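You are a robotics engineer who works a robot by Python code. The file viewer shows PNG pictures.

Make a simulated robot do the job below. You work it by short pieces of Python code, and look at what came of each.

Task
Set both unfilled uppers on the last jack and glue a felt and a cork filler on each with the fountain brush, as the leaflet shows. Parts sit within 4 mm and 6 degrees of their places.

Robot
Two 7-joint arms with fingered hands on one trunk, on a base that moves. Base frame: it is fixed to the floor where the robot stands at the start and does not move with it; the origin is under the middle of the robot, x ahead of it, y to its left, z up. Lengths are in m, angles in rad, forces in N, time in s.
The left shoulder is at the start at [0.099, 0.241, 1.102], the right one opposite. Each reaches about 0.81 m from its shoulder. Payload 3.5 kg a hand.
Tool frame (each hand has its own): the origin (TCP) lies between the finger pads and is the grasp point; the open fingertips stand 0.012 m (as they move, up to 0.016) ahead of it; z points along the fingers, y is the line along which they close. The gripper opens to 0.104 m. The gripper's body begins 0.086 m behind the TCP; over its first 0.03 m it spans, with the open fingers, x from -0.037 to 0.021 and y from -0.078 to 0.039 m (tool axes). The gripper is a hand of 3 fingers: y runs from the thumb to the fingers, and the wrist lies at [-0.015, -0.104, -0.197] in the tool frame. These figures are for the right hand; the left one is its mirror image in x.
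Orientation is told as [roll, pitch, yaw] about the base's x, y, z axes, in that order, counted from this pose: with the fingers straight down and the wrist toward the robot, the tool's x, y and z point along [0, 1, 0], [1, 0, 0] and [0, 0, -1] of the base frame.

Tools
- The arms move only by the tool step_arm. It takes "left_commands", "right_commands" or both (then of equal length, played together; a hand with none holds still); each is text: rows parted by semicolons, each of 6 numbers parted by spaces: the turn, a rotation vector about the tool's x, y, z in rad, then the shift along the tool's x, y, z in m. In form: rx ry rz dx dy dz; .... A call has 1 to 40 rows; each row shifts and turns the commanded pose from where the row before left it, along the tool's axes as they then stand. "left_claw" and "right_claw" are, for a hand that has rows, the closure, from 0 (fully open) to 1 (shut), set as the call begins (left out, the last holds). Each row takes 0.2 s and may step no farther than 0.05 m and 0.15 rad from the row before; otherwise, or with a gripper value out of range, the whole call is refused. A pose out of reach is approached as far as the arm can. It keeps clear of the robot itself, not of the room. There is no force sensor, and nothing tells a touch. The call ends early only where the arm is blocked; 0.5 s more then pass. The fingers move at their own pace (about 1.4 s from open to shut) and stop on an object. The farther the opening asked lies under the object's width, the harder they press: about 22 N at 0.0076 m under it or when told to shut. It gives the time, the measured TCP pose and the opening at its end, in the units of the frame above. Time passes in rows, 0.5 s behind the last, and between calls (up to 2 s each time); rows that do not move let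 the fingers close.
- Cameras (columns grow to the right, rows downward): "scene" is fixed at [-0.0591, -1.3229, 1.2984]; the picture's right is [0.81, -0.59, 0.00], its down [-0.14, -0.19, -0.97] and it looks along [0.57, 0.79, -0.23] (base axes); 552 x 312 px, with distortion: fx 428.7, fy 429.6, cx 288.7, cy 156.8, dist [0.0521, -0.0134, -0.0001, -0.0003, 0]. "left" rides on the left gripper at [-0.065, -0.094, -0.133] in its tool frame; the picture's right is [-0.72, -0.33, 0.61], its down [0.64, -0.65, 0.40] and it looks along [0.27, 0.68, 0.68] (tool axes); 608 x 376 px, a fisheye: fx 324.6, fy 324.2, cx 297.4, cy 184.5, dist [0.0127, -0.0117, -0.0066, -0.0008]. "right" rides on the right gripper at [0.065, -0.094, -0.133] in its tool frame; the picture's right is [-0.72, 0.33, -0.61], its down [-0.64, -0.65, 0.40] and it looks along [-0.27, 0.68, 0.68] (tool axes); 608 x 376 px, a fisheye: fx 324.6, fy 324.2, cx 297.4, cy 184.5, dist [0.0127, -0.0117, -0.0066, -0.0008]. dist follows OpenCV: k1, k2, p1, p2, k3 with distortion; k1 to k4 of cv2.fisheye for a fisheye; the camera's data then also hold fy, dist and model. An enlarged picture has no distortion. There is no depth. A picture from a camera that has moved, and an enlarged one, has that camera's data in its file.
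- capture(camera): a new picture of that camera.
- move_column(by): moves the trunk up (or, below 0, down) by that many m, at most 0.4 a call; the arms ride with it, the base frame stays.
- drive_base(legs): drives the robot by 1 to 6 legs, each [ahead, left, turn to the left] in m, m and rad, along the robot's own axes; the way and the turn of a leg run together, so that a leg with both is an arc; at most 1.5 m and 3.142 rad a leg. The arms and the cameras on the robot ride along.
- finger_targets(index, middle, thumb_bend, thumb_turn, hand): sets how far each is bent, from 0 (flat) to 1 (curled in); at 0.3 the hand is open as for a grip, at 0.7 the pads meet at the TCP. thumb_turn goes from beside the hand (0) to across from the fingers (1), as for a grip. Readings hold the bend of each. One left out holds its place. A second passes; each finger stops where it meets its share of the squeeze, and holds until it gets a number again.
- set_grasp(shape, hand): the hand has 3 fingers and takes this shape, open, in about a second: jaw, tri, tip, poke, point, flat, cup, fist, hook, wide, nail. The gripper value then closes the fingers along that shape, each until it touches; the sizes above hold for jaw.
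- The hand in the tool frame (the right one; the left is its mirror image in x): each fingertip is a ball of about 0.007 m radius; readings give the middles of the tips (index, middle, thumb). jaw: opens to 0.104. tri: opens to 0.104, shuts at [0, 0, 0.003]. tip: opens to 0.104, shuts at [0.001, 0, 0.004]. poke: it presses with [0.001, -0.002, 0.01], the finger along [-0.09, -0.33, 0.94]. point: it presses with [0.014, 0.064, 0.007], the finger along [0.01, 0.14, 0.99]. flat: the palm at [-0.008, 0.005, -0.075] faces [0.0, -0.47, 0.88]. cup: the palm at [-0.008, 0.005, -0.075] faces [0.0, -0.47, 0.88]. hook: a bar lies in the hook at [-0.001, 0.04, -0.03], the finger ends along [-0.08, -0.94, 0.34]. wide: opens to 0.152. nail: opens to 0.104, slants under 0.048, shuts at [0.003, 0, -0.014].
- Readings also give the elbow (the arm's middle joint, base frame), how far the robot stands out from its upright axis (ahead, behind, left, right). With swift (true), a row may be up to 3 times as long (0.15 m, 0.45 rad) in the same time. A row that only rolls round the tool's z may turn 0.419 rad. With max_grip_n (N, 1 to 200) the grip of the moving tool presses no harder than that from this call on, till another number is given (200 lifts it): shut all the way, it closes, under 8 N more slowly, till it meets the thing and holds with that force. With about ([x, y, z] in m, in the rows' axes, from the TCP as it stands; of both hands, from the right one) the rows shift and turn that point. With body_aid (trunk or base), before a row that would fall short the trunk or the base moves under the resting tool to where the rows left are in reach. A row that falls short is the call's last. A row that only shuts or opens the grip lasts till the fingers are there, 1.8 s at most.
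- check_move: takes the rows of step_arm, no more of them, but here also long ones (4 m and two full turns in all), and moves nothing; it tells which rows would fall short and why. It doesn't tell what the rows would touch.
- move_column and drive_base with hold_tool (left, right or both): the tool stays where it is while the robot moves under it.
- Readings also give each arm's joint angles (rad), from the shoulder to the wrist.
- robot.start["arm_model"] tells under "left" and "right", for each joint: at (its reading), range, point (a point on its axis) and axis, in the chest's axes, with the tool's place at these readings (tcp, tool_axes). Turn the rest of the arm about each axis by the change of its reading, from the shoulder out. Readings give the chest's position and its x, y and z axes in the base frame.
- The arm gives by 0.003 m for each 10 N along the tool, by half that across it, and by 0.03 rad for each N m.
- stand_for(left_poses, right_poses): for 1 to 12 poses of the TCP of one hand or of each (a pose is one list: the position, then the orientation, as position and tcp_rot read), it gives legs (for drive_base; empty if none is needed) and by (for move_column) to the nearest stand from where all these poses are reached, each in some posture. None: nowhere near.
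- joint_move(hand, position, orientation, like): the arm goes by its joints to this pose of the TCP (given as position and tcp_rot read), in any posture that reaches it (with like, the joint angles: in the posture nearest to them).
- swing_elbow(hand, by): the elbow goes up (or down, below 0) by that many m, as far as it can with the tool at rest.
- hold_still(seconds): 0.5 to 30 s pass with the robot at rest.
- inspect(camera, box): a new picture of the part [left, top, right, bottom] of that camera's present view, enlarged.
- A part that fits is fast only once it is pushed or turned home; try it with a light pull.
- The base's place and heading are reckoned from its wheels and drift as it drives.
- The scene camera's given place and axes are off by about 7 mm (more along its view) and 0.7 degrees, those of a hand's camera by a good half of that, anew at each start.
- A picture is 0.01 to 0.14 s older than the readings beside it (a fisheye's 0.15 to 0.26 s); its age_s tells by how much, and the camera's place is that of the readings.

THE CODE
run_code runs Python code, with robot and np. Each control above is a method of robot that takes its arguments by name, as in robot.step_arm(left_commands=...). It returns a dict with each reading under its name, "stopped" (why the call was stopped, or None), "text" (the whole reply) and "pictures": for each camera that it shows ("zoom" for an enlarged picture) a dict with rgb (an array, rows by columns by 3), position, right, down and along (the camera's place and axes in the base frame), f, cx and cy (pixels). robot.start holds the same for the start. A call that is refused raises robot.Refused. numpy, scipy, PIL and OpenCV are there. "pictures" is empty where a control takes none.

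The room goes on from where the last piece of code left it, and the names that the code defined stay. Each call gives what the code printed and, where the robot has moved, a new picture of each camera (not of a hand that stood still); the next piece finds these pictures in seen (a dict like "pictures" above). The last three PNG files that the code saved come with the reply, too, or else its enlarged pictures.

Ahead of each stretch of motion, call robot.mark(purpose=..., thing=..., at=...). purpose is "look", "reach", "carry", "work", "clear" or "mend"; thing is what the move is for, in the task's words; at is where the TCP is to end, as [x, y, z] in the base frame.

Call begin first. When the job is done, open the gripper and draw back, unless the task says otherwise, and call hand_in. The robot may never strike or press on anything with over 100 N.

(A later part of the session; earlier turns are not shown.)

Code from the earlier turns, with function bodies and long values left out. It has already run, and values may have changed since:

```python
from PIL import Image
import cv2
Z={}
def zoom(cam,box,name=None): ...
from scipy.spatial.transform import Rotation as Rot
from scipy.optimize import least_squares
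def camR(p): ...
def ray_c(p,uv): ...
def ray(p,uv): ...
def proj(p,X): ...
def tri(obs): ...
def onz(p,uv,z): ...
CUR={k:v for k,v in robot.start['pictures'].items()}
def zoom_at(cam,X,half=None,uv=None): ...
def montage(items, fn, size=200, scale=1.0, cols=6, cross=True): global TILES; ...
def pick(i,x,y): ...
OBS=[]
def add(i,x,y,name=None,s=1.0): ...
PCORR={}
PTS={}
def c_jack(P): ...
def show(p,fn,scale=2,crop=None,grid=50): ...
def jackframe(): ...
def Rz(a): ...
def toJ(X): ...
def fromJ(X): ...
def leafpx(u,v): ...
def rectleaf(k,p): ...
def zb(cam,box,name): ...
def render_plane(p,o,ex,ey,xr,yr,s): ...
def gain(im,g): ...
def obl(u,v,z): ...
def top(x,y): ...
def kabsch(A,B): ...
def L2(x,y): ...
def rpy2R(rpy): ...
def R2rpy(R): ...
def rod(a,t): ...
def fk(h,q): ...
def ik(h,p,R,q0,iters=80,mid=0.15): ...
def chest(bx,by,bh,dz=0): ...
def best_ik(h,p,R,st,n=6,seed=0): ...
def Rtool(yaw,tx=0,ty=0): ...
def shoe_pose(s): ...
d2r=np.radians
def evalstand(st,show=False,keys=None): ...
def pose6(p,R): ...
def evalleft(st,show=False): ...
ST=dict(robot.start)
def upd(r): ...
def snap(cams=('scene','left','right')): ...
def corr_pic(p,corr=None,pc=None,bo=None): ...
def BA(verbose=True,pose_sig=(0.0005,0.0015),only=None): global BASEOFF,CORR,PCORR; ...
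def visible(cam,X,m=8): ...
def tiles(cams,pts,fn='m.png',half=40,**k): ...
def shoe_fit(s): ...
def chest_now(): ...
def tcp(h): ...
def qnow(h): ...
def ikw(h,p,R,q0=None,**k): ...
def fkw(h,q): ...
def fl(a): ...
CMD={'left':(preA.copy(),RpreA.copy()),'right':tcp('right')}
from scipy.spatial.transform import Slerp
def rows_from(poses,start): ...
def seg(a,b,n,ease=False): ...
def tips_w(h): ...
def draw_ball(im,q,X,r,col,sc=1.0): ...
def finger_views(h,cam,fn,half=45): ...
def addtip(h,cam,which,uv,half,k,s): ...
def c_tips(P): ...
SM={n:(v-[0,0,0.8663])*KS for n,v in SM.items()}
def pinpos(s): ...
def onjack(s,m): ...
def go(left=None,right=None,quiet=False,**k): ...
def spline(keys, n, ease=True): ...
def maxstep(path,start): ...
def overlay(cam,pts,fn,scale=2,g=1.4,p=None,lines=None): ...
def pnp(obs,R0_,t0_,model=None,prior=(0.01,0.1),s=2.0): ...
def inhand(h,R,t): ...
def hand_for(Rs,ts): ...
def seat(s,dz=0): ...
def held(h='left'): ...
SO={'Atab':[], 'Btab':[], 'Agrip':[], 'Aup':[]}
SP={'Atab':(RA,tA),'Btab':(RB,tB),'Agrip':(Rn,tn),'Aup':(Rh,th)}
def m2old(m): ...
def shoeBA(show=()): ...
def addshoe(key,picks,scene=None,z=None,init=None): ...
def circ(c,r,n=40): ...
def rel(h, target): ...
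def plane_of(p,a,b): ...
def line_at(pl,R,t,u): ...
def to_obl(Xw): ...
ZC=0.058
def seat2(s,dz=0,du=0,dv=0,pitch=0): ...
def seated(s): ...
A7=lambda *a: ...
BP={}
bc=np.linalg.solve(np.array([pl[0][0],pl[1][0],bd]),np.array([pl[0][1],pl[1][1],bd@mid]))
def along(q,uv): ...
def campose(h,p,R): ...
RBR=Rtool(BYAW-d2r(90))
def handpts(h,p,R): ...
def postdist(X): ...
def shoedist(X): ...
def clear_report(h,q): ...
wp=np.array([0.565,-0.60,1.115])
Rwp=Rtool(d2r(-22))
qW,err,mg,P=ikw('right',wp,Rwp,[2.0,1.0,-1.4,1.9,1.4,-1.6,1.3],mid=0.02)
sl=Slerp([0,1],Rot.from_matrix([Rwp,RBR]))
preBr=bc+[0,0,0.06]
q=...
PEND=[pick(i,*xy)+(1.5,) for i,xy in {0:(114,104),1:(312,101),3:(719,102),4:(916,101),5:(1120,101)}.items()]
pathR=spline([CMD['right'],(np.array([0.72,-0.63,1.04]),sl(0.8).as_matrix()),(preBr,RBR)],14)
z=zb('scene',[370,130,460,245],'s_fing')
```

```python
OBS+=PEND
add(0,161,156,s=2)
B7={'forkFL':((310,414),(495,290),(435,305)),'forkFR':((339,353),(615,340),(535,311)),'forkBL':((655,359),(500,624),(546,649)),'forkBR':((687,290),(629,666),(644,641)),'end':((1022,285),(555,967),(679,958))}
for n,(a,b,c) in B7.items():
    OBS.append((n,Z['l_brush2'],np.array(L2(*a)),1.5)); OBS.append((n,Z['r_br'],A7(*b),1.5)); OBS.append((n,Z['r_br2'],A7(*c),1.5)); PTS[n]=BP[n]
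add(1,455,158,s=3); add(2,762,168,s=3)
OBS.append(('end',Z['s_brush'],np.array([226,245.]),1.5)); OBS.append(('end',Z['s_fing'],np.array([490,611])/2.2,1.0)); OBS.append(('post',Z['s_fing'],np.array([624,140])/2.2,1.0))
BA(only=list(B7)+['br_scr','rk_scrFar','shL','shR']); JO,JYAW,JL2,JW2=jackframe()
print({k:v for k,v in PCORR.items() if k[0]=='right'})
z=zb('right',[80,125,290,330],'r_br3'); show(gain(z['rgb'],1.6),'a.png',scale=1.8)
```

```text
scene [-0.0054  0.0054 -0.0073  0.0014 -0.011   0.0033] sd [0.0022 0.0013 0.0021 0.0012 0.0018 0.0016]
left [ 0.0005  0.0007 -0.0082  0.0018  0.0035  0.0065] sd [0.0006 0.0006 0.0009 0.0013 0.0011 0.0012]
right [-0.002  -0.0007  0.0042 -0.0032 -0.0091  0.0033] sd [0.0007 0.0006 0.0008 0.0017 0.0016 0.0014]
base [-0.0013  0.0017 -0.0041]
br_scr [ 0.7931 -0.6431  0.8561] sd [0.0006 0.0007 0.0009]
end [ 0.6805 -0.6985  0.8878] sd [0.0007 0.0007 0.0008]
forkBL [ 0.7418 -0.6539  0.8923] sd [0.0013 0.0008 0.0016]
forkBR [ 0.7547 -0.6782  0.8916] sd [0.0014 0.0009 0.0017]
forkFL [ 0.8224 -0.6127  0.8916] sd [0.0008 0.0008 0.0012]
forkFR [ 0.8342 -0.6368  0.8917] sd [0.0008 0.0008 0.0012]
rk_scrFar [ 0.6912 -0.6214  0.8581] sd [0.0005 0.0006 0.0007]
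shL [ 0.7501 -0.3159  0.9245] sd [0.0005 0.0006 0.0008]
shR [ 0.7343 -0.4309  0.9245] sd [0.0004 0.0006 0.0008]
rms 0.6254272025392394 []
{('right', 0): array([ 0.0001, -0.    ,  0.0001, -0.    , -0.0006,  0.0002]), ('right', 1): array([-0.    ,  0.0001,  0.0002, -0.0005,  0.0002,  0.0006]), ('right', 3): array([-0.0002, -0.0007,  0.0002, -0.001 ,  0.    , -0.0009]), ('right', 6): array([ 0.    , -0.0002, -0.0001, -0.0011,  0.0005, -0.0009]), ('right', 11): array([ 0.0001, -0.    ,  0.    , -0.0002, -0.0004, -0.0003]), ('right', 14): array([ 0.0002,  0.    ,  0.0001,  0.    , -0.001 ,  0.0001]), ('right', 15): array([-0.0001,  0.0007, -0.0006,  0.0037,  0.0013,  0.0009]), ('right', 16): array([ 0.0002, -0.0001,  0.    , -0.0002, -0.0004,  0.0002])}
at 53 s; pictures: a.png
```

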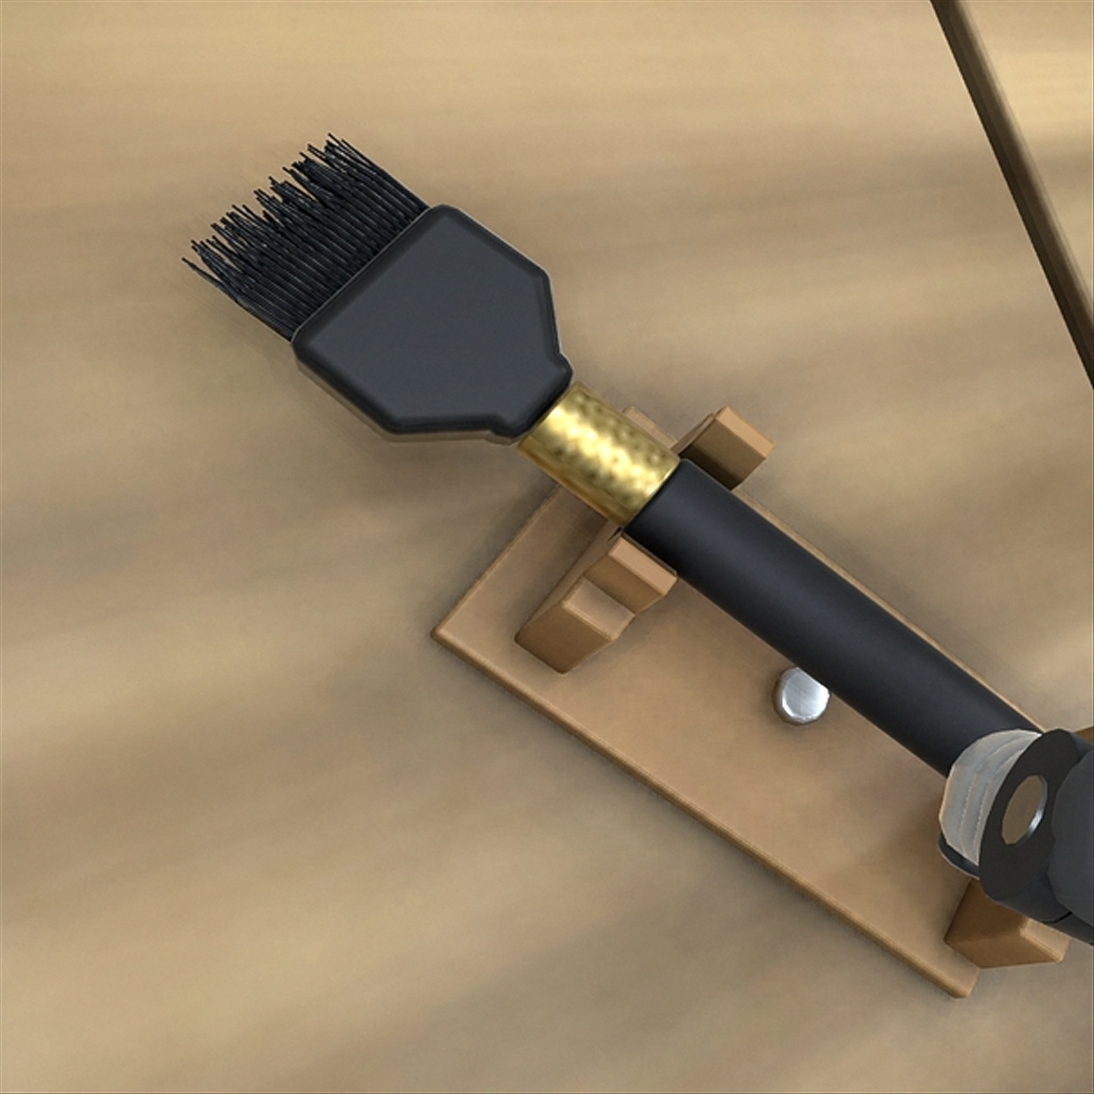

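```python
OBS[:]=[o for o in OBS if not (o[1]['cam']=='right' and o[1]['pid']==15)]
BA(only=['br_scr','shL','shR']); JO,JYAW,JL2,JW2=jackframe()
# pose of the passing view from its own features
def refit_pose(obs):
    p=obs[0][1]
    def f(x): return np.concatenate([(proj(corr_pic(o[1],pc=x),PTS[o[0]])[0]-o[2])/o[3] for o in obs]+[x/np.array([0.002]*3+[0.008]*3)])
    sol=least_squares(f,np.zeros(6),x_scale=1e-3); PCORR[(p['cam'],p['pid'])]=sol.x; print('pose fix',sol.x,np.abs(sol.fun[:-6]).max().round(1))
refit_pose(PEND)
A8=lambda *a:np.array(a)/1.8
r3,r2,r1,lb2=[corr_pic(Z[k]) for k in ['r_br3','r_br2','r_br','l_brush2']]
pl=[plane_of(Z['l_brush2'],L2(320,400),L2(700,341)),plane_of(Z['r_br'],A7(540,320),A7(549,660)),plane_of(Z['r_br2'],A7(476,310),A7(585,670)),plane_of(Z['r_br3'],A8(660,497),A8(960,727))]
N=np.array([a[0] for a in pl]); bd=np.linalg.svd(N)[2][-1]; bd*=np.sign(bd[0])
mid=np.mean([PTS[k] for k in PTS if k.startswith('fork')],0)
bc=np.linalg.lstsq(np.r_[N,[bd]],np.r_[[a[1] for a in pl],bd@mid],rcond=None)[0]
print('axis',bc,bd,np.degrees(np.arctan2(bd[1],bd[0])),N@bc-[a[1] for a in pl],N@bd)
bd[2]=0; bd/=np.linalg.norm(bd); BR0=np.array([bd,np.cross([0,0,1],bd),[0,0,1]]).T
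BM={}
for n,(a,b,c) in {'FL':((295,343),(359,118),(476,118)),'FR':((443,205),(467,114),(600,143)),'SL':((391,428),(372,174),(473,168)),'SR':((549,274),(490,168),(606,193)),'TL':((185,260),(344,72),(479,80)),'TR':((331,135),(443,68),(593,106))}.items():
    X,res=tri([(r3,A8(*a)),(r2,A7(*b)),(r1,A7(*c))]); BM[n]=BR0.T@(X-bc); print(n,BM[n],res)
for n in ['forkFL','forkFR','forkBL','forkBR','end']: print(n,BR0.T@(PTS[n]-bc))
for zz in (0.003,): print(BR0.T@(onz(r3,A8(258,200),bc[2]+zz)-bc))
```

```text
scene [-0.005   0.0055 -0.0077  0.0016 -0.0114  0.0033] sd [0.0022 0.0013 0.0021 0.0012 0.0018 0.0016]
left [ 0.0005  0.0007 -0.0084  0.0015  0.0035  0.0064] sd [0.0006 0.0006 0.001  0.0014 0.0012 0.0013]
right [-0.0018 -0.0006  0.0038 -0.0027 -0.008   0.0027] sd [0.0008 0.0007 0.0009 0.0019 0.0016 0.0015]
base [-0.0011  0.002  -0.0041]
br_scr [ 0.7929 -0.6427  0.8561] sd [0.0006 0.0007 0.001 ]
shL [ 0.75   -0.3157  0.9245] sd [0.0005 0.0006 0.0008]
shR [ 0.7343 -0.4307  0.9246] sd [0.0004 0.0006 0.0008]
rms 0.61230553349647 []
pose fix [ 0.0006 -0.0008 -0.0014  0.0083  0.0019  0.0014] 0.8
axis [ 0.7875 -0.6436  0.8872] [0.8851 0.4647 0.0256] 27.702165170211526 [-0.0002  0.0001  0.0004 -0.0003] [-0.0026 -0.0048  0.005   0.0023]
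FL [0.0991 0.0138 0.0011] [0.0004 0.0006 0.0003]
FR [ 0.0987 -0.0119  0.0085] [0.0001 0.0004 0.0004]
SL [0.0829 0.0151 0.0012] [0.0002 0.0006 0.0006]
SR [ 0.0818 -0.0123  0.0101] [0.0003 0.0005 0.0002]
TL [ 0.1164  0.0113 -0.003 ] [0.     0.0004 0.0004]
TR [ 0.1164 -0.0131  0.0033] [0.0002 0.0002 0.0004]
forkFL [0.0452 0.0115 0.0049]
forkFR [ 0.0444 -0.0153  0.0047]
forkBL [-0.0451  0.0123  0.0051]
forkBR [-0.045  -0.0153  0.0043]
end [-0.1203  0.0014  0.0004]
[0.1153 0.0014 0.003 ]
at 53 s; pictures: none, as the robot has not moved
```

```python
BYAW=np.arctan2(bd[1],bd[0]); RBR=Rtool(BYAW-d2r(90))
gBr=bc+[0,0,0.0025]
path=seg(CMD['right'],(gBr,RBR),6,'out')
go(right=path,right_claw=0.62)
go(right=[CMD['right']],right_claw=1.0)
print(ST['right_fingertips'],ST['right_bend'])
snap(('right','scene'))
z=zb('right',[100,85,360,300],'r_br4')
overlay('right',{n:bc+BR0@BM[n] for n in BM},'a.png',scale=1.8,p=z,g=1.6)
```

```text
right t 55.0 at [ 0.7882 -0.6445  0.8898] err mm [ 0.7 -0.9  0.1] rot deg [-0.05  0.1  -0.1 ] open 0.0383 q [1.721, 0.405, -1.581, 0.988, 0.899, -1.51, 1.58] elbow [0.4621, -0.6572, 1.1044]
right t 57.3 at [ 0.7882 -0.6447  0.8898] err mm [ 0.7 -1.1  0.1] rot deg [-0.13  0.13 -0.21] open 0.008 q [1.721, 0.405, -1.581, 0.99, 0.897, -1.511, 1.58] elbow [0.4621, -0.6572, 1.1044]
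[[0.0068, 0.0103, 0.0041], [-0.0098, 0.0104, 0.0045], [0.0013, -0.0133, 0.0031]] [0.68, 0.67, 0.65, 1.0]
at 57 s; pictures: scene, right, a.png
```

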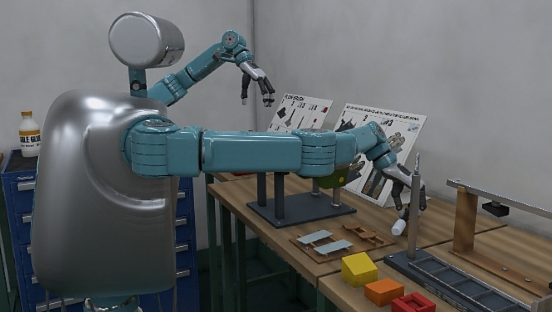

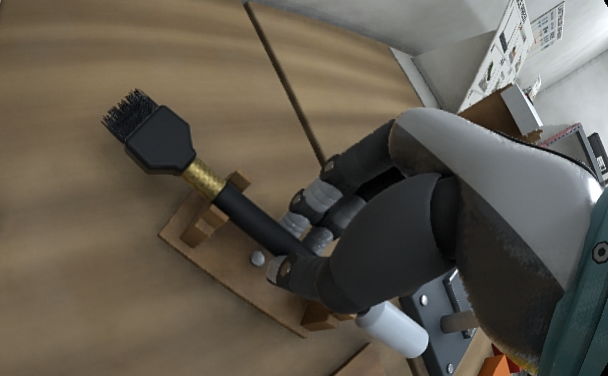

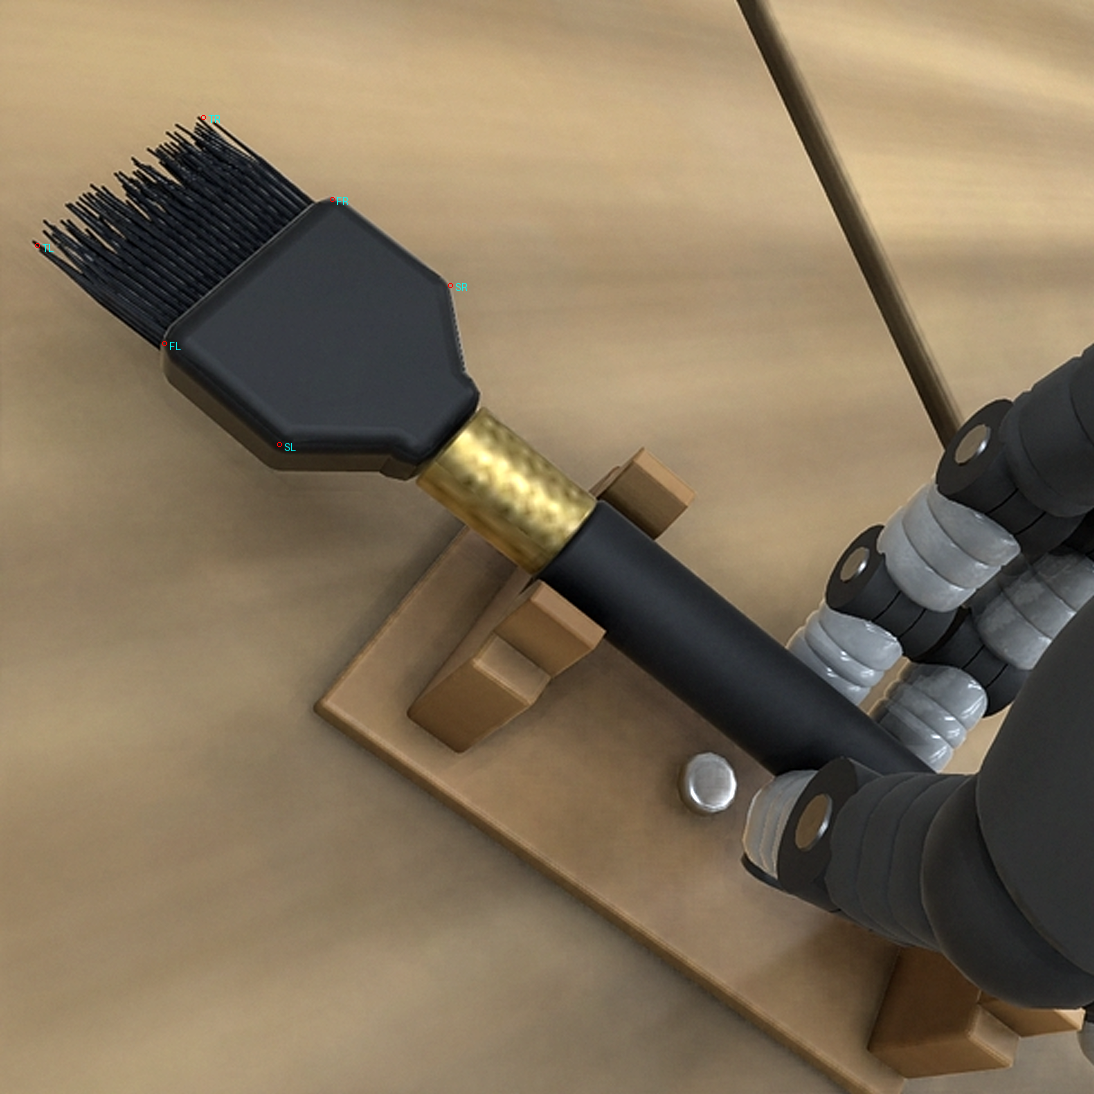

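```python
zl=Z['l_soles0']
SO['Bfin']=[(n,zl,np.array(xy)/2,1.0) for n,xy in {'sRb':(459,694),'sRf':(637,577),'sLb':(579,759),'sLf':(797,675),'wL':(297,955),'wR':(278,831),'pL1i':(136,1058),'pL1o':(137,1094)}.items()]+[(n,Z['s_seatB'],np.array(xy)/2.2,2.0) for n,xy in {'sRf':(376,218),'sLb':(358,171)}.items()]
SO['Afin']+=[(n,zl,np.array(xy)/2,1.0) for n,xy in {'sRb':(410,380),'sRf':(561,266),'sLb':(508,405),'sLf':(690,320),'wL':(272,618),'wR':(259,528),'pL1i':(136,742),'pL1o':(134,768)}.items()]
SP['Bfin']=seated(1)
shoeBA(show=['Afin','Bfin'])
for k,s in (('Afin','shR'),('Bfin','shL')):
    R_,t_=SP[k]; print(k,Rz(JYAW).T@(R_@[0,0,ZC]+t_-PTS[s]))
print(np.degrees(JYAW))
for n in ['pL1i','pR1i','wL','wR','sRb','sLb','sRf','sLf']: print(n,SM[n])
PU=np.array([0.03,0.0,-0.0166,-0.1064,-0.118,-0.130,-0.142,-0.189,-0.215]); PZ=np.array([0.140,0.142,0.1447,0.1656,0.1683,0.170,0.170,0.162,0.150])
def surf(u): return np.interp(-np.array(u),-PU,PZ)
def sole_view(p,pose,dz=0,s=4000,g=1.3):
    us=np.arange(0.04,-0.225,-1/s); vs=np.arange(0.045,-0.045,-1/s); gu,gv=np.meshgrid(us,vs,indexing='ij')
    X=np.stack([gu,gv,surf(gu)+dz],-1).reshape(-1,3)@pose[0].T+pose[1]
    uv=proj(corr_pic(p),X).reshape(len(us),len(vs),2).astype(np.float32)
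    return gain(cv2.remap(p['rgb'],uv[...,0],uv[...,1],cv2.INTER_CUBIC),g)
FELT_C=np.array([-0.0615,-0.0008]); CORK_C=np.array([-0.1655,-0.001])
def mark_places(im,s=4000):
    im=im.copy(); px=lambda u,v:(int((0.045-v)*s),int((0.04-u)*s))
    cv2.rectangle(im,px(FELT_C[0]+0.0449,FELT_C[1]+0.018),px(FELT_C[0]-0.0449,FELT_C[1]-0.018),(255,0,0),1)
    t=np.linspace(0,2*np.pi,60); P=[px(CORK_C[0]+0.023*np.sign(np.cos(a))*abs(np.cos(a))**0.72,CORK_C[1]+0.016*np.sign(np.sin(a))*abs(np.sin(a))**0.72) for a in t]
    cv2.polylines(im,[np.array(P)],True,(255,0,0),1); return im
Image.fromarray(np.hstack([mark_places(sole_view(zl,SP['Bfin'])),mark_places(sole_view(zl,SP['Afin'])),mark_places(sole_view(Z['r_soles0'],SP['Afin'])),mark_places(sole_view(Z['r_hovB'],SP['Afin']))])).save('a.png')
```

```text
cost 40.8 462
Afin [-7.1344 -0.0017 -0.2743] hole [ 0.7339 -0.4319  0.9279] [('sLf', 's', 1.2), ('wR', 'l', 1.7)]
Bfin [-7.2698 -0.4047 -1.4456] hole [ 0.7504 -0.3181  0.9284] [('wR', 'l', 1.6), ('sRf', 's', 1.7), ('sLb', 's', 1.8)]
Afin [-0.0002 -0.0013 -0.0002]
Bfin [ 0.0007 -0.0025  0.0003]
-7.6913192367489716
pL1i [-0.0042  0.0126  0.1431]
pR1i [-0.004  -0.0123  0.1425]
wL [-0.0608  0.018   0.1565]
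wR [-0.0604 -0.0225  0.156 ]
sRb [-0.113  -0.0197  0.1686]
sLb [-0.1373  0.0203  0.1724]
sRf [-0.1557 -0.0241  0.1683]
sLf [-0.1784  0.0187  0.1648]
at 57 s; pictures: a.png
```

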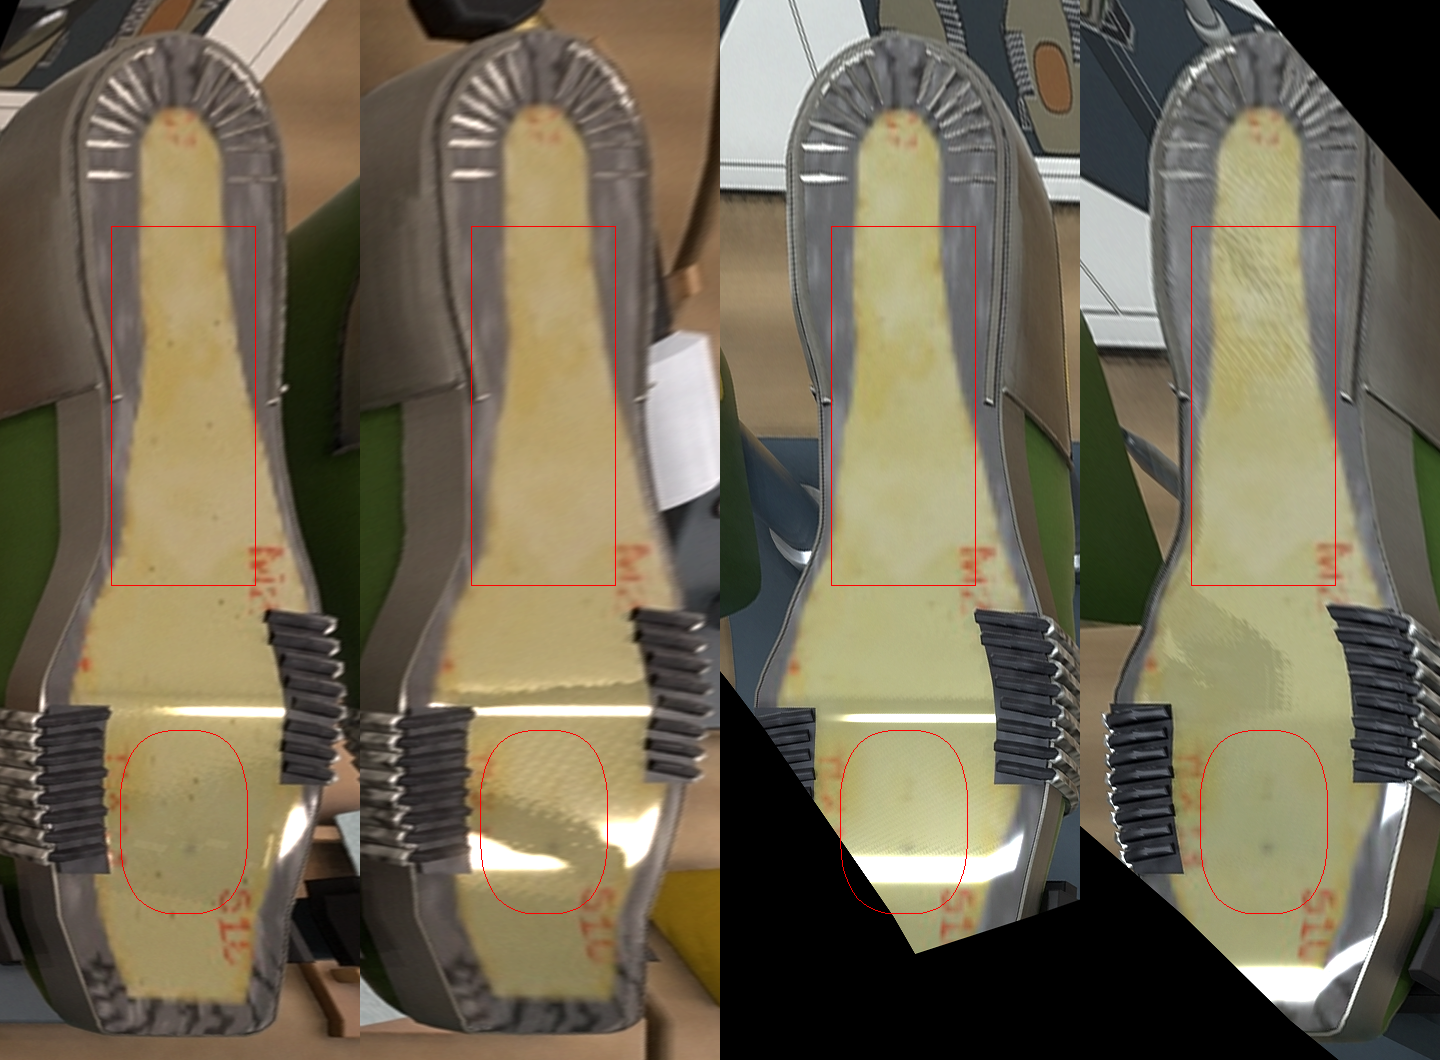

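```python
def planar_fit(obs,s):
    R0_,t0_=seated(s)
    def pose(x): return Rz(x[2])@R0_,t0_+Rz(JYAW)@[x[0],x[1],0]
    def f(x):
        R,t=pose(x); return np.concatenate([(proj(corr_pic(p),R@SM[n]+t)[0]-uv)/sg for n,p,uv,sg in obs])
    sol=least_squares(f,np.zeros(3),x_scale=1e-3,loss='soft_l1'); print(s,(sol.x[:2]*1000).round(2),np.degrees(sol.x[2]).round(2),np.abs(sol.fun).max().round(1)); return pose(sol.x)
planar_fit([o for o in SO['Afin'] if o[1] is zl],-1); planar_fit([o for o in SO['Afin'] if o[1] is not zl],-1)
SOLE={-1:planar_fit(SO['Afin'],-1),1:planar_fit([o for o in SO['Bfin'] if o[1] is zl],1)}
PZ=np.array([0.141,0.143,0.1458,0.1668,0.1692,0.1706,0.1703,0.1623,0.150])
# brush model in its own frame (x to the tip, y along the bristle row)
ROLL=d2r(-17); Rb0=BR0@rod([1,0,0],ROLL)
BMM={n:rod([1,0,0],ROLL).T@v for n,v in BM.items()}; print(BMM)
BH_R,BH_t=inhand('right',Rb0,bc); TIPB=np.array([0.1155,0,0])
def brush_pose(s,u,v,h,tilt,psi=0):
    R,t=SOLE[s]; tip=R@[u,v,float(surf(u))+h]+t
    Rb=R@Rz(psi)@Rz(np.pi)@rod([0,1,0],tilt)
    Rt=Rb@BH_R.T; return tip-Rb@TIPB-Rt@BH_t,Rt
for s,u,tl in [(-1,-0.186,68),(-1,-0.145,68),(-1,-0.104,58),(-1,-0.019,58),(1,-0.186,68),(1,-0.019,58)]:
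    for psi in (0,):
        p,R=brush_pose(s,u,0,0,d2r(tl),d2r(psi)); q,err,mg,P=ikw('right',p,R,[1.7,0.6,-1.0,2.0,0.9,-1.1,-0.3],mid=0.05); print(s,u,psi,round(err,4),round(mg,2),q.round(2),clear_report('right',q),R2rpy(R).round(2))
```

```text
-1 [-0.23 -0.46] 0.54 2.7
-1 [-0.6  -1.47] 0.62 2.1
-1 [-0.16 -1.15] 0.54 2.6
1 [-0.5  -0.15] -0.18 4.7
{'FL': array([0.0991, 0.0129, 0.0051]), 'FR': array([ 0.0987, -0.0139,  0.0047]), 'SL': array([0.0829, 0.0141, 0.0055]), 'SR': array([ 0.0818, -0.0147,  0.006 ]), 'TL': array([0.1164, 0.0117, 0.0005]), 'TR': array([ 0.1164, -0.0135, -0.0006])}
-1 -0.186 0 0.0 0.05 [ 2.06  0.6  -1.31  2.46  0.83 -1.55  0.06] tcp [ 0.591 -0.412  1.137] elbow [ 0.42 -0.71  1.2 ] post 0.189 shoes 0.078 [-1.21  0.11  1.17]
-1 -0.145 0 0.0 0.18 [ 1.97  0.61 -1.27  2.33  0.79 -1.48 -0.09] tcp [ 0.631 -0.417  1.144] elbow [ 0.43 -0.71  1.18] post 0.175 shoes 0.085 [-1.21  0.11  1.17]
-1 -0.104 0 0.0 0.49 [ 1.91  0.56 -1.23  2.03  0.95 -1.36 -0.3 ] tcp [ 0.69  -0.424  1.132] elbow [ 0.44 -0.7   1.16] post 0.165 shoes 0.070 [-1.04  0.15  1.19]
-1 -0.019 0 0.0 0.81 [ 1.81  0.47 -1.21  1.71  0.89 -1.2  -0.52] tcp [ 0.774 -0.435  1.112] elbow [ 0.45 -0.68  1.14] post 0.152 shoes 0.053 [-1.04  0.15  1.19]
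1 -0.186 0 0.0 0.35 [ 2.18  0.16 -1.45  2.16  0.79 -1.61  0.23] tcp [ 0.606 -0.294  1.137] elbow [ 0.46 -0.58  1.24] post 0.234 shoes 0.079 [-1.21  0.11  1.16]
1 -0.019 0 0.0 0.53 [ 1.87  0.13 -1.29  1.45  0.79 -1.22 -0.39] tcp [ 0.79  -0.319  1.112] elbow [ 0.49 -0.58  1.16] post 0.195 shoes 0.053 [-1.04  0.15  1.18]
at 57 s; pictures: none, as the robot has not moved
```

```python
R1,t1=SOLE[1]; SOLE[1]=(R1,t1+Rz(JYAW)@[0,-0.0006,0])
for tl,psi in [(62,0),(62,10),(62,-10),(58,0)]:
    p,R=brush_pose(-1,-0.186,0,0,d2r(tl),d2r(psi)); q,err,mg,P=ikw('right',p,R,[1.7,0.6,-1.0,2.0,0.9,-1.1,-0.3],mid=0.05); print(tl,psi,round(err,4),round(mg,2),q.round(2))
TC=d2r(62); TF=d2r(58)
a=CMD['right']; hov=brush_pose(-1,-0.185,CORK_C[1]-0.003,0.02,TC)
keys=[a,(a[0]+[-0.002,0.002,0.06],a[1]),(np.array([0.755,-0.60,1.07]),Rtool(d2r(-40),d2r(3),d2r(-3))),(np.array([0.70,-0.53,1.15]),Rtool(d2r(15),d2r(9),d2r(-20))),(np.array([0.645,-0.46,1.17]),Rtool(d2r(58),d2r(14),d2r(-45))),hov]
pathC=spline(keys,34); print(maxstep(pathC,a))
print(robot.check_move(right_commands=rows_from(pathC+[brush_pose(-1,-0.186,0,0,TC),brush_pose(-1,-0.019,0,0,TF),brush_pose(1,-0.186,0,0,TC),brush_pose(1,-0.019,0,0,TF)],a))['text'])
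q=qnow('right')
for p,R in pathC[1::2]:
    q,err,mg,P=ikw('right',p,R,q,iters=30,mid=0.02); B=p+(BH_t+np.outer([0.116,0.06,-0.06,-0.12],BH_R[:,0]))@R.T
    print(q.round(2),clear_report('right',q),'brush: tip',B[0].round(3),'post %.3f shoes %.3f'%(postdist(B).min()-0.013,shoedist(B).min()-0.013))
```

```text
62 0 0.0 0.14 [ 2.05  0.61 -1.28  2.37  0.95 -1.51 -0.  ]
62 10 0.0 0.13 [ 1.93  0.67 -1.17  2.38  0.99 -1.37 -0.2 ]
62 -10 0.0 0.17 [ 2.18  0.54 -1.41  2.34  0.96 -1.62  0.19]
58 0 0.0 0.2 [ 2.04  0.61 -1.27  2.31  1.02 -1.48 -0.04]
(np.float64(0.022262931530780627), np.float64(0.12227116716745635))
every row is in reach
right fingertips at the last pose, as now bent (base frame): [[0.793, -0.312, 1.102], [0.802, -0.313, 1.117], [0.787, -0.333, 1.112]]
[ 1.77  0.41 -1.57  1.01  0.92 -1.56  1.56] tcp [ 0.787 -0.643  0.917] elbow [ 0.46 -0.66  1.12] post 0.111 shoes 0.038 brush: tip [ 0.889 -0.588  0.914] post 0.064 shoes 0.142
[ 1.82  0.41 -1.55  1.02  0.94 -1.61  1.53] tcp [ 0.786 -0.642  0.95 ] elbow [ 0.46 -0.66  1.13] post 0.115 shoes 0.049 brush: tip [ 0.887 -0.586  0.948] post 0.064 shoes 0.139
[ 1.89  0.43 -1.54  1.05  0.98 -1.65  1.47] tcp [ 0.781 -0.635  0.987] elbow [ 0.46 -0.66  1.15] post 0.124 shoes 0.070 brush: tip [ 0.88  -0.575  0.984] post 0.065 shoes 0.128
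[ 1.96  0.45 -1.53  1.12  1.04 -1.68  1.37] tcp [ 0.771 -0.621  1.027] elbow [ 0.45 -0.67  1.17] post 0.140 shoes 0.090 brush: tip [ 0.862 -0.55   1.023] post 0.066 shoes 0.105
[ 2.03  0.47 -1.51  1.17  1.12 -1.69  1.22] tcp [ 0.758 -0.604  1.063] elbow [ 0.45 -0.67  1.19] post 0.158 shoes 0.087 brush: tip [ 0.835 -0.518  1.056] post 0.068 shoes 0.068
[ 2.09  0.48 -1.5   1.21  1.2  -1.68  1.03] tcp [ 0.746 -0.589  1.089] elbow [ 0.44 -0.67  1.21] post 0.173 shoes 0.095 brush: tip [ 0.804 -0.489  1.077] post 0.072 shoes 0.041
[ 2.14  0.48 -1.49  1.23  1.27 -1.67  0.83] tcp [ 0.734 -0.573  1.111] elbow [ 0.44 -0.67  1.22] post 0.187 shoes 0.108 brush: tip [ 0.768 -0.464  1.094] post 0.085 shoes 0.041
[ 2.18  0.47 -1.48  1.26  1.33 -1.67  0.63] tcp [ 0.721 -0.557  1.13 ] elbow [ 0.43 -0.67  1.23] post 0.201 shoes 0.106 brush: tip [ 0.729 -0.444  1.105] post 0.111 shoes 0.052
[ 2.22  0.47 -1.48  1.32  1.38 -1.66  0.46] tcp [ 0.707 -0.539  1.145] elbow [ 0.43 -0.67  1.24] post 0.213 shoes 0.098 brush: tip [ 0.69  -0.43   1.109] post 0.144 shoes 0.056
[ 2.25  0.47 -1.48  1.42  1.4  -1.65  0.31] tcp [ 0.693 -0.521  1.154] elbow [ 0.42 -0.67  1.25] post 0.222 shoes 0.095 brush: tip [ 0.653 -0.423  1.107] post 0.180 shoes 0.054
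[ 2.28  0.48 -1.48  1.55  1.4  -1.62  0.2 ] tcp [ 0.678 -0.502  1.162] elbow [ 0.42 -0.67  1.26] post 0.229 shoes 0.099 brush: tip [ 0.621 -0.42   1.103] post 0.218 shoes 0.050
[ 2.31  0.5  -1.47  1.7   1.38 -1.59  0.12] tcp [ 0.664 -0.482  1.167] elbow [ 0.41 -0.67  1.26] post 0.235 shoes 0.103 brush: tip [ 0.597 -0.419  1.097] post 0.256 shoes 0.044
[ 2.32  0.53 -1.46  1.85  1.34 -1.54  0.07] tcp [ 0.649 -0.465  1.17 ] elbow [ 0.41 -0.68  1.26] post 0.238 shoes 0.106 brush: tip [ 0.579 -0.419  1.089] post 0.285 shoes 0.037
[ 2.32  0.57 -1.45  2.01  1.27 -1.48  0.05] tcp [ 0.635 -0.449  1.169] elbow [ 0.4  -0.69  1.26] post 0.238 shoes 0.105 brush: tip [ 0.567 -0.418  1.08 ] post 0.306 shoes 0.027
[ 2.3   0.6  -1.43  2.15  1.19 -1.43  0.05] tcp [ 0.622 -0.436  1.164] elbow [ 0.4  -0.7   1.25] post 0.236 shoes 0.101 brush: tip [ 0.559 -0.416  1.068] post 0.323 shoes 0.015
[ 2.28  0.63 -1.43  2.26  1.12 -1.4   0.04] tcp [ 0.611 -0.425  1.158] elbow [ 0.39 -0.71  1.25] post 0.232 shoes 0.096 brush: tip [ 0.553 -0.414  1.057] post 0.336 shoes 0.005
[ 2.26  0.65 -1.42  2.34  1.05 -1.37  0.03] tcp [ 0.602 -0.417  1.152] elbow [ 0.39 -0.71  1.24] post 0.228 shoes 0.091 brush: tip [ 0.55  -0.413  1.049] post 0.343 shoes -0.003
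at 57 s; pictures: scene
```

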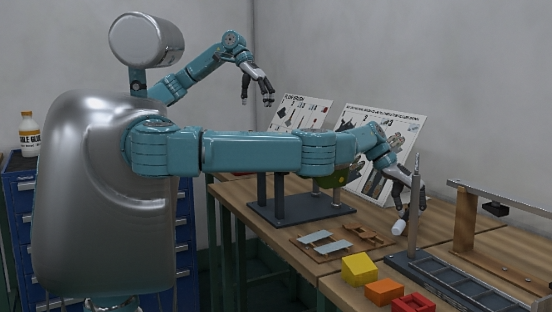

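```python
robot.mark(purpose='carry',thing='fountain brush to the right upper',at=fl(hov[0]))
go(right=pathC[:6])
snap(('right',))
def brush_now():
    p,R=tcp('right'); return R@BH_R,p+R@BH_t
Rb,tb=brush_now()
z=zb('right',[100,85,360,300],'r_br5')
overlay('right',{n:tb+Rb@BMM[n] for n in BM},'a.png',scale=1.8,p=z,g=1.6)
```

```text
right t 59.0 at [ 0.7821 -0.6349  0.9872] err mm [ 1.4  0.4 -0. ] rot deg [ 0.12 -0.04 -0.07] open 0.008 q [1.895, 0.422, -1.497, 1.051, 0.962, -1.677, 1.452] elbow [0.461, -0.6612, 1.1413]
at 59 s; pictures: scene, right, a.png
```

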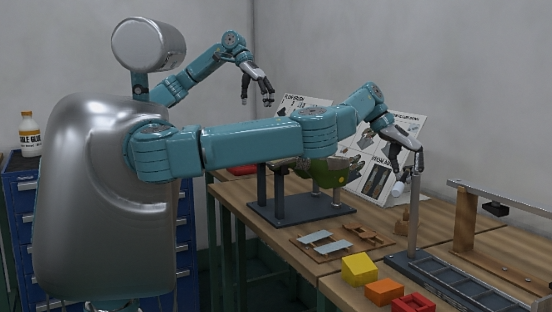

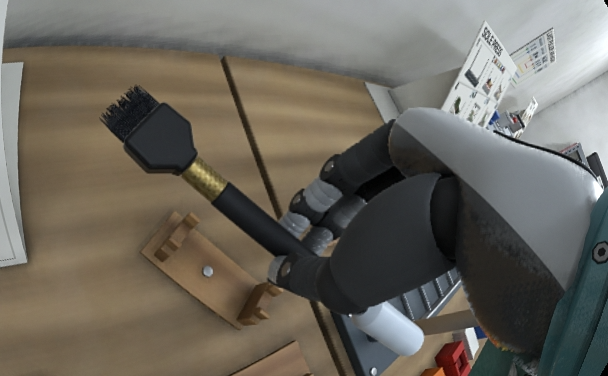

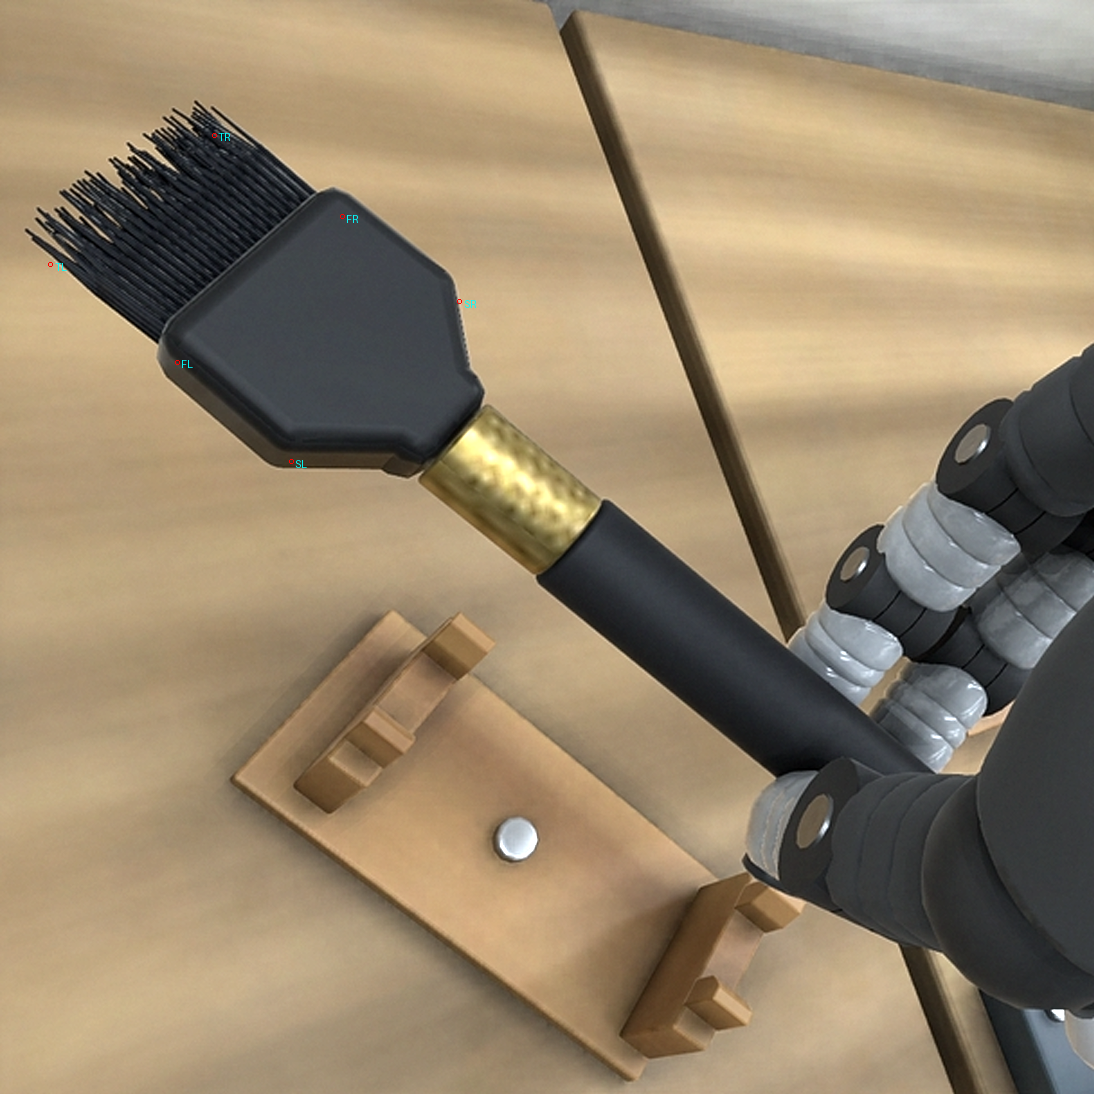

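```python
p,R=tcp('right')
for z in (Z['r_br5'],CUR['right']): print(R.T@(z['position']-p),R.T@camR(z)[:,2],z['pid'])
print(robot.capture(camera='right').keys())
print(BH_t,BH_R)
```

```text
[ 0.0672 -0.0934 -0.133 ] [-0.2689  0.6832  0.679 ] 18
[ 0.0672 -0.0934 -0.133 ] [-0.2689  0.6832  0.679 ] 18
dict_keys(['stopped', 'text', 'taken', 'pictures'])
[-0.0001 -0.0013  0.0026] [[ 1.     -0.0027 -0.004 ]
 [-0.0037 -0.9566 -0.2914]
 [-0.003   0.2914 -0.9566]]
at 59 s; pictures: none, as the robot has not moved
```

```python
go(right=pathC[6:]+[pathC[-1]]*2)
snap()
p,R=tcp('right'); print(R.T@(CUR['right']['position']-p))
Rb,tb=brush_now()
z=zb('right',[20,0,300,280],'r_h1')
overlay('right',{n:tb+Rb@BMM[n] for n in BM}|{n:SOLE[-1][0]@SM[n]+SOLE[-1][1] for n in ['sRf','sLf','sLb','sRb']},'a.png',scale=1.8,p=z,g=1.4)
z=zb('left',[335,0,435,70],'l_h1')
overlay('left',{n:tb+Rb@BMM[n] for n in BM}|{n:SOLE[-1][0]@SM[n]+SOLE[-1][1] for n in ['sRf','sLf','sLb','sRb']},'b.png',scale=1.8,p=z,g=1.4)
```

```text
right t 65.3 at [ 0.6031 -0.4159  1.1525] err mm [1.  1.4 0. ] rot deg [-0.02  0.41 -0.13] open 0.0071 q [2.19, 0.616, -1.265, 2.307, 1.087, -1.48, -0.037] elbow [0.4131, -0.7059, 1.2097]
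[ 0.0647 -0.0943 -0.1318]
at 65 s; pictures: scene, right, a.png, b.png
```

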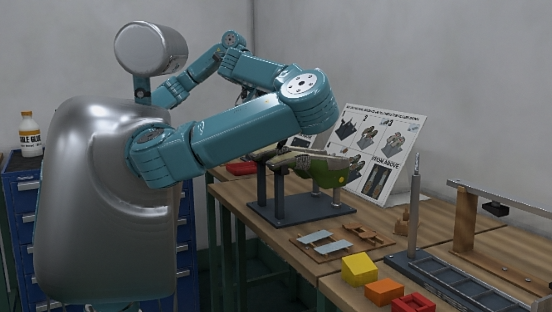

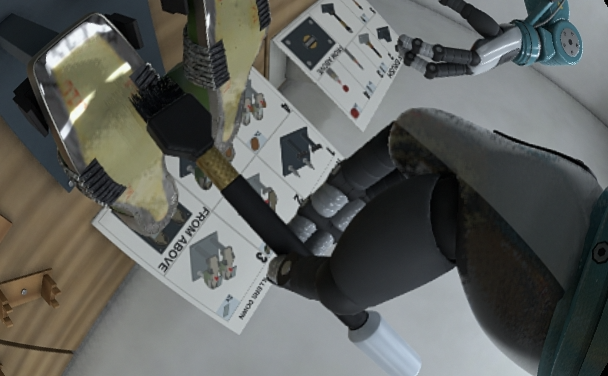

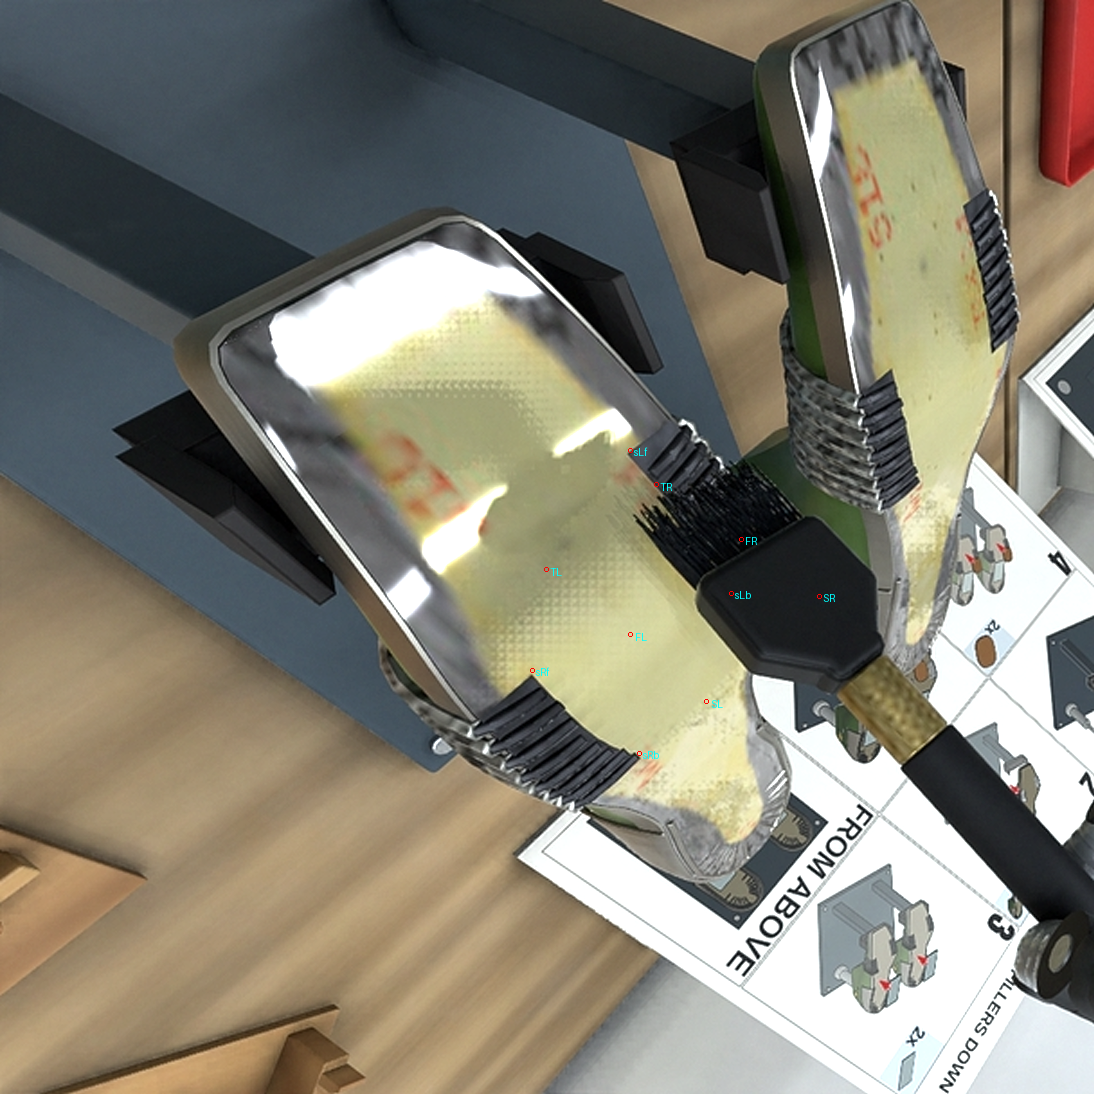

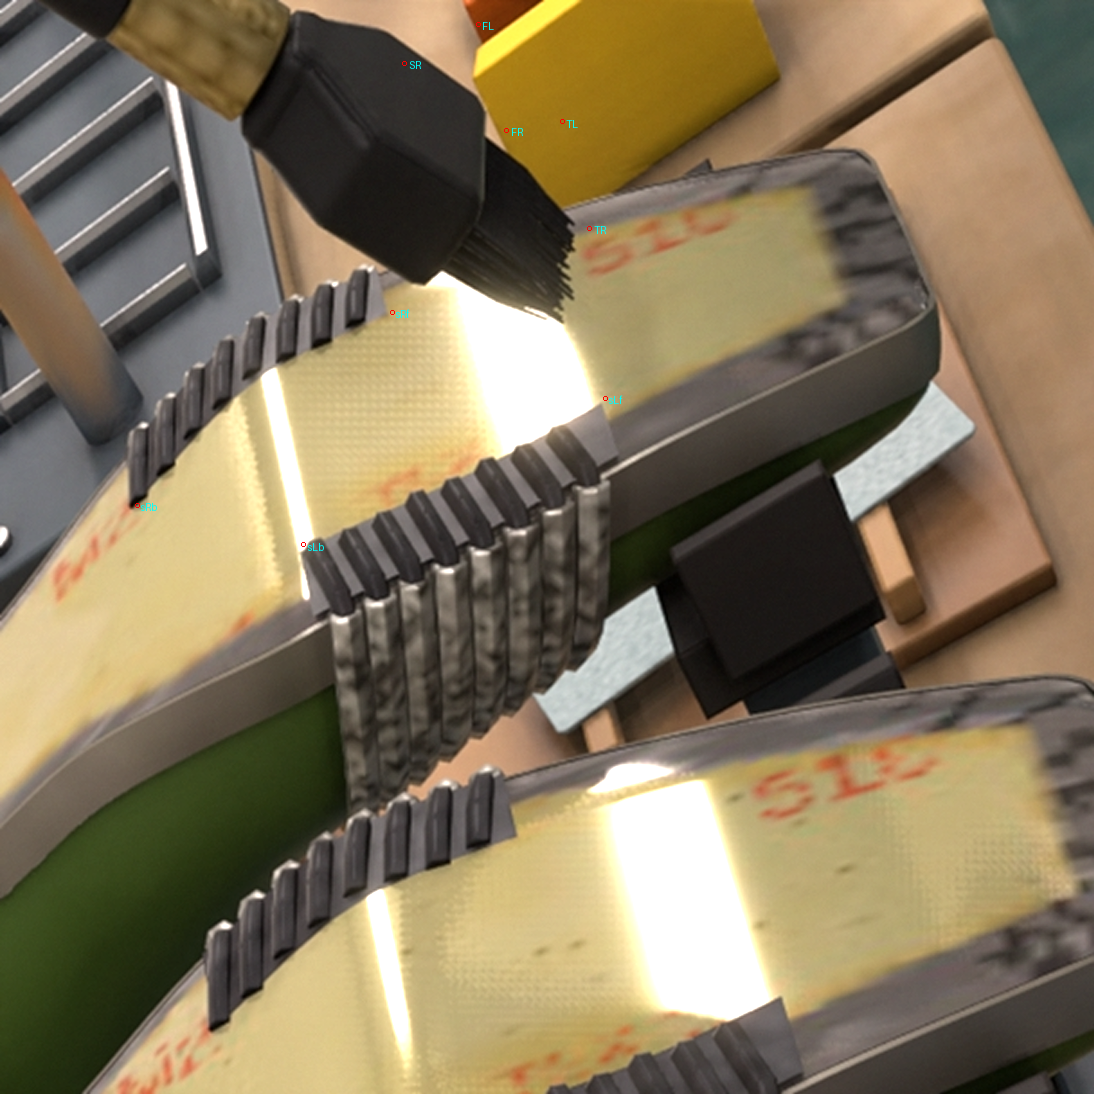

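```python
print(ST['right_fingertips'],ST['right_bend'])
z=zb('right',[115,65,245,195],'r_h2'); show(gain(z['rgb'],2.2),'a.png',scale=1.5)
z=zb('right',[225,165,436,376],'r_h3'); show(gain(z['rgb'],2.0),'b.png',scale=1.5)
z=zb('left',[150,0,400,90],'l_h2'); show(gain(z['rgb'],1.6),'c.png',scale=1.8)
```

```text
[[0.0044, 0.0108, 0.0043], [-0.0113, 0.0089, 0.0042], [0.0013, -0.0133, 0.0031]] [0.68, 0.68, 0.65, 1.0]
at 65 s; pictures: a.png, b.png, c.png
```

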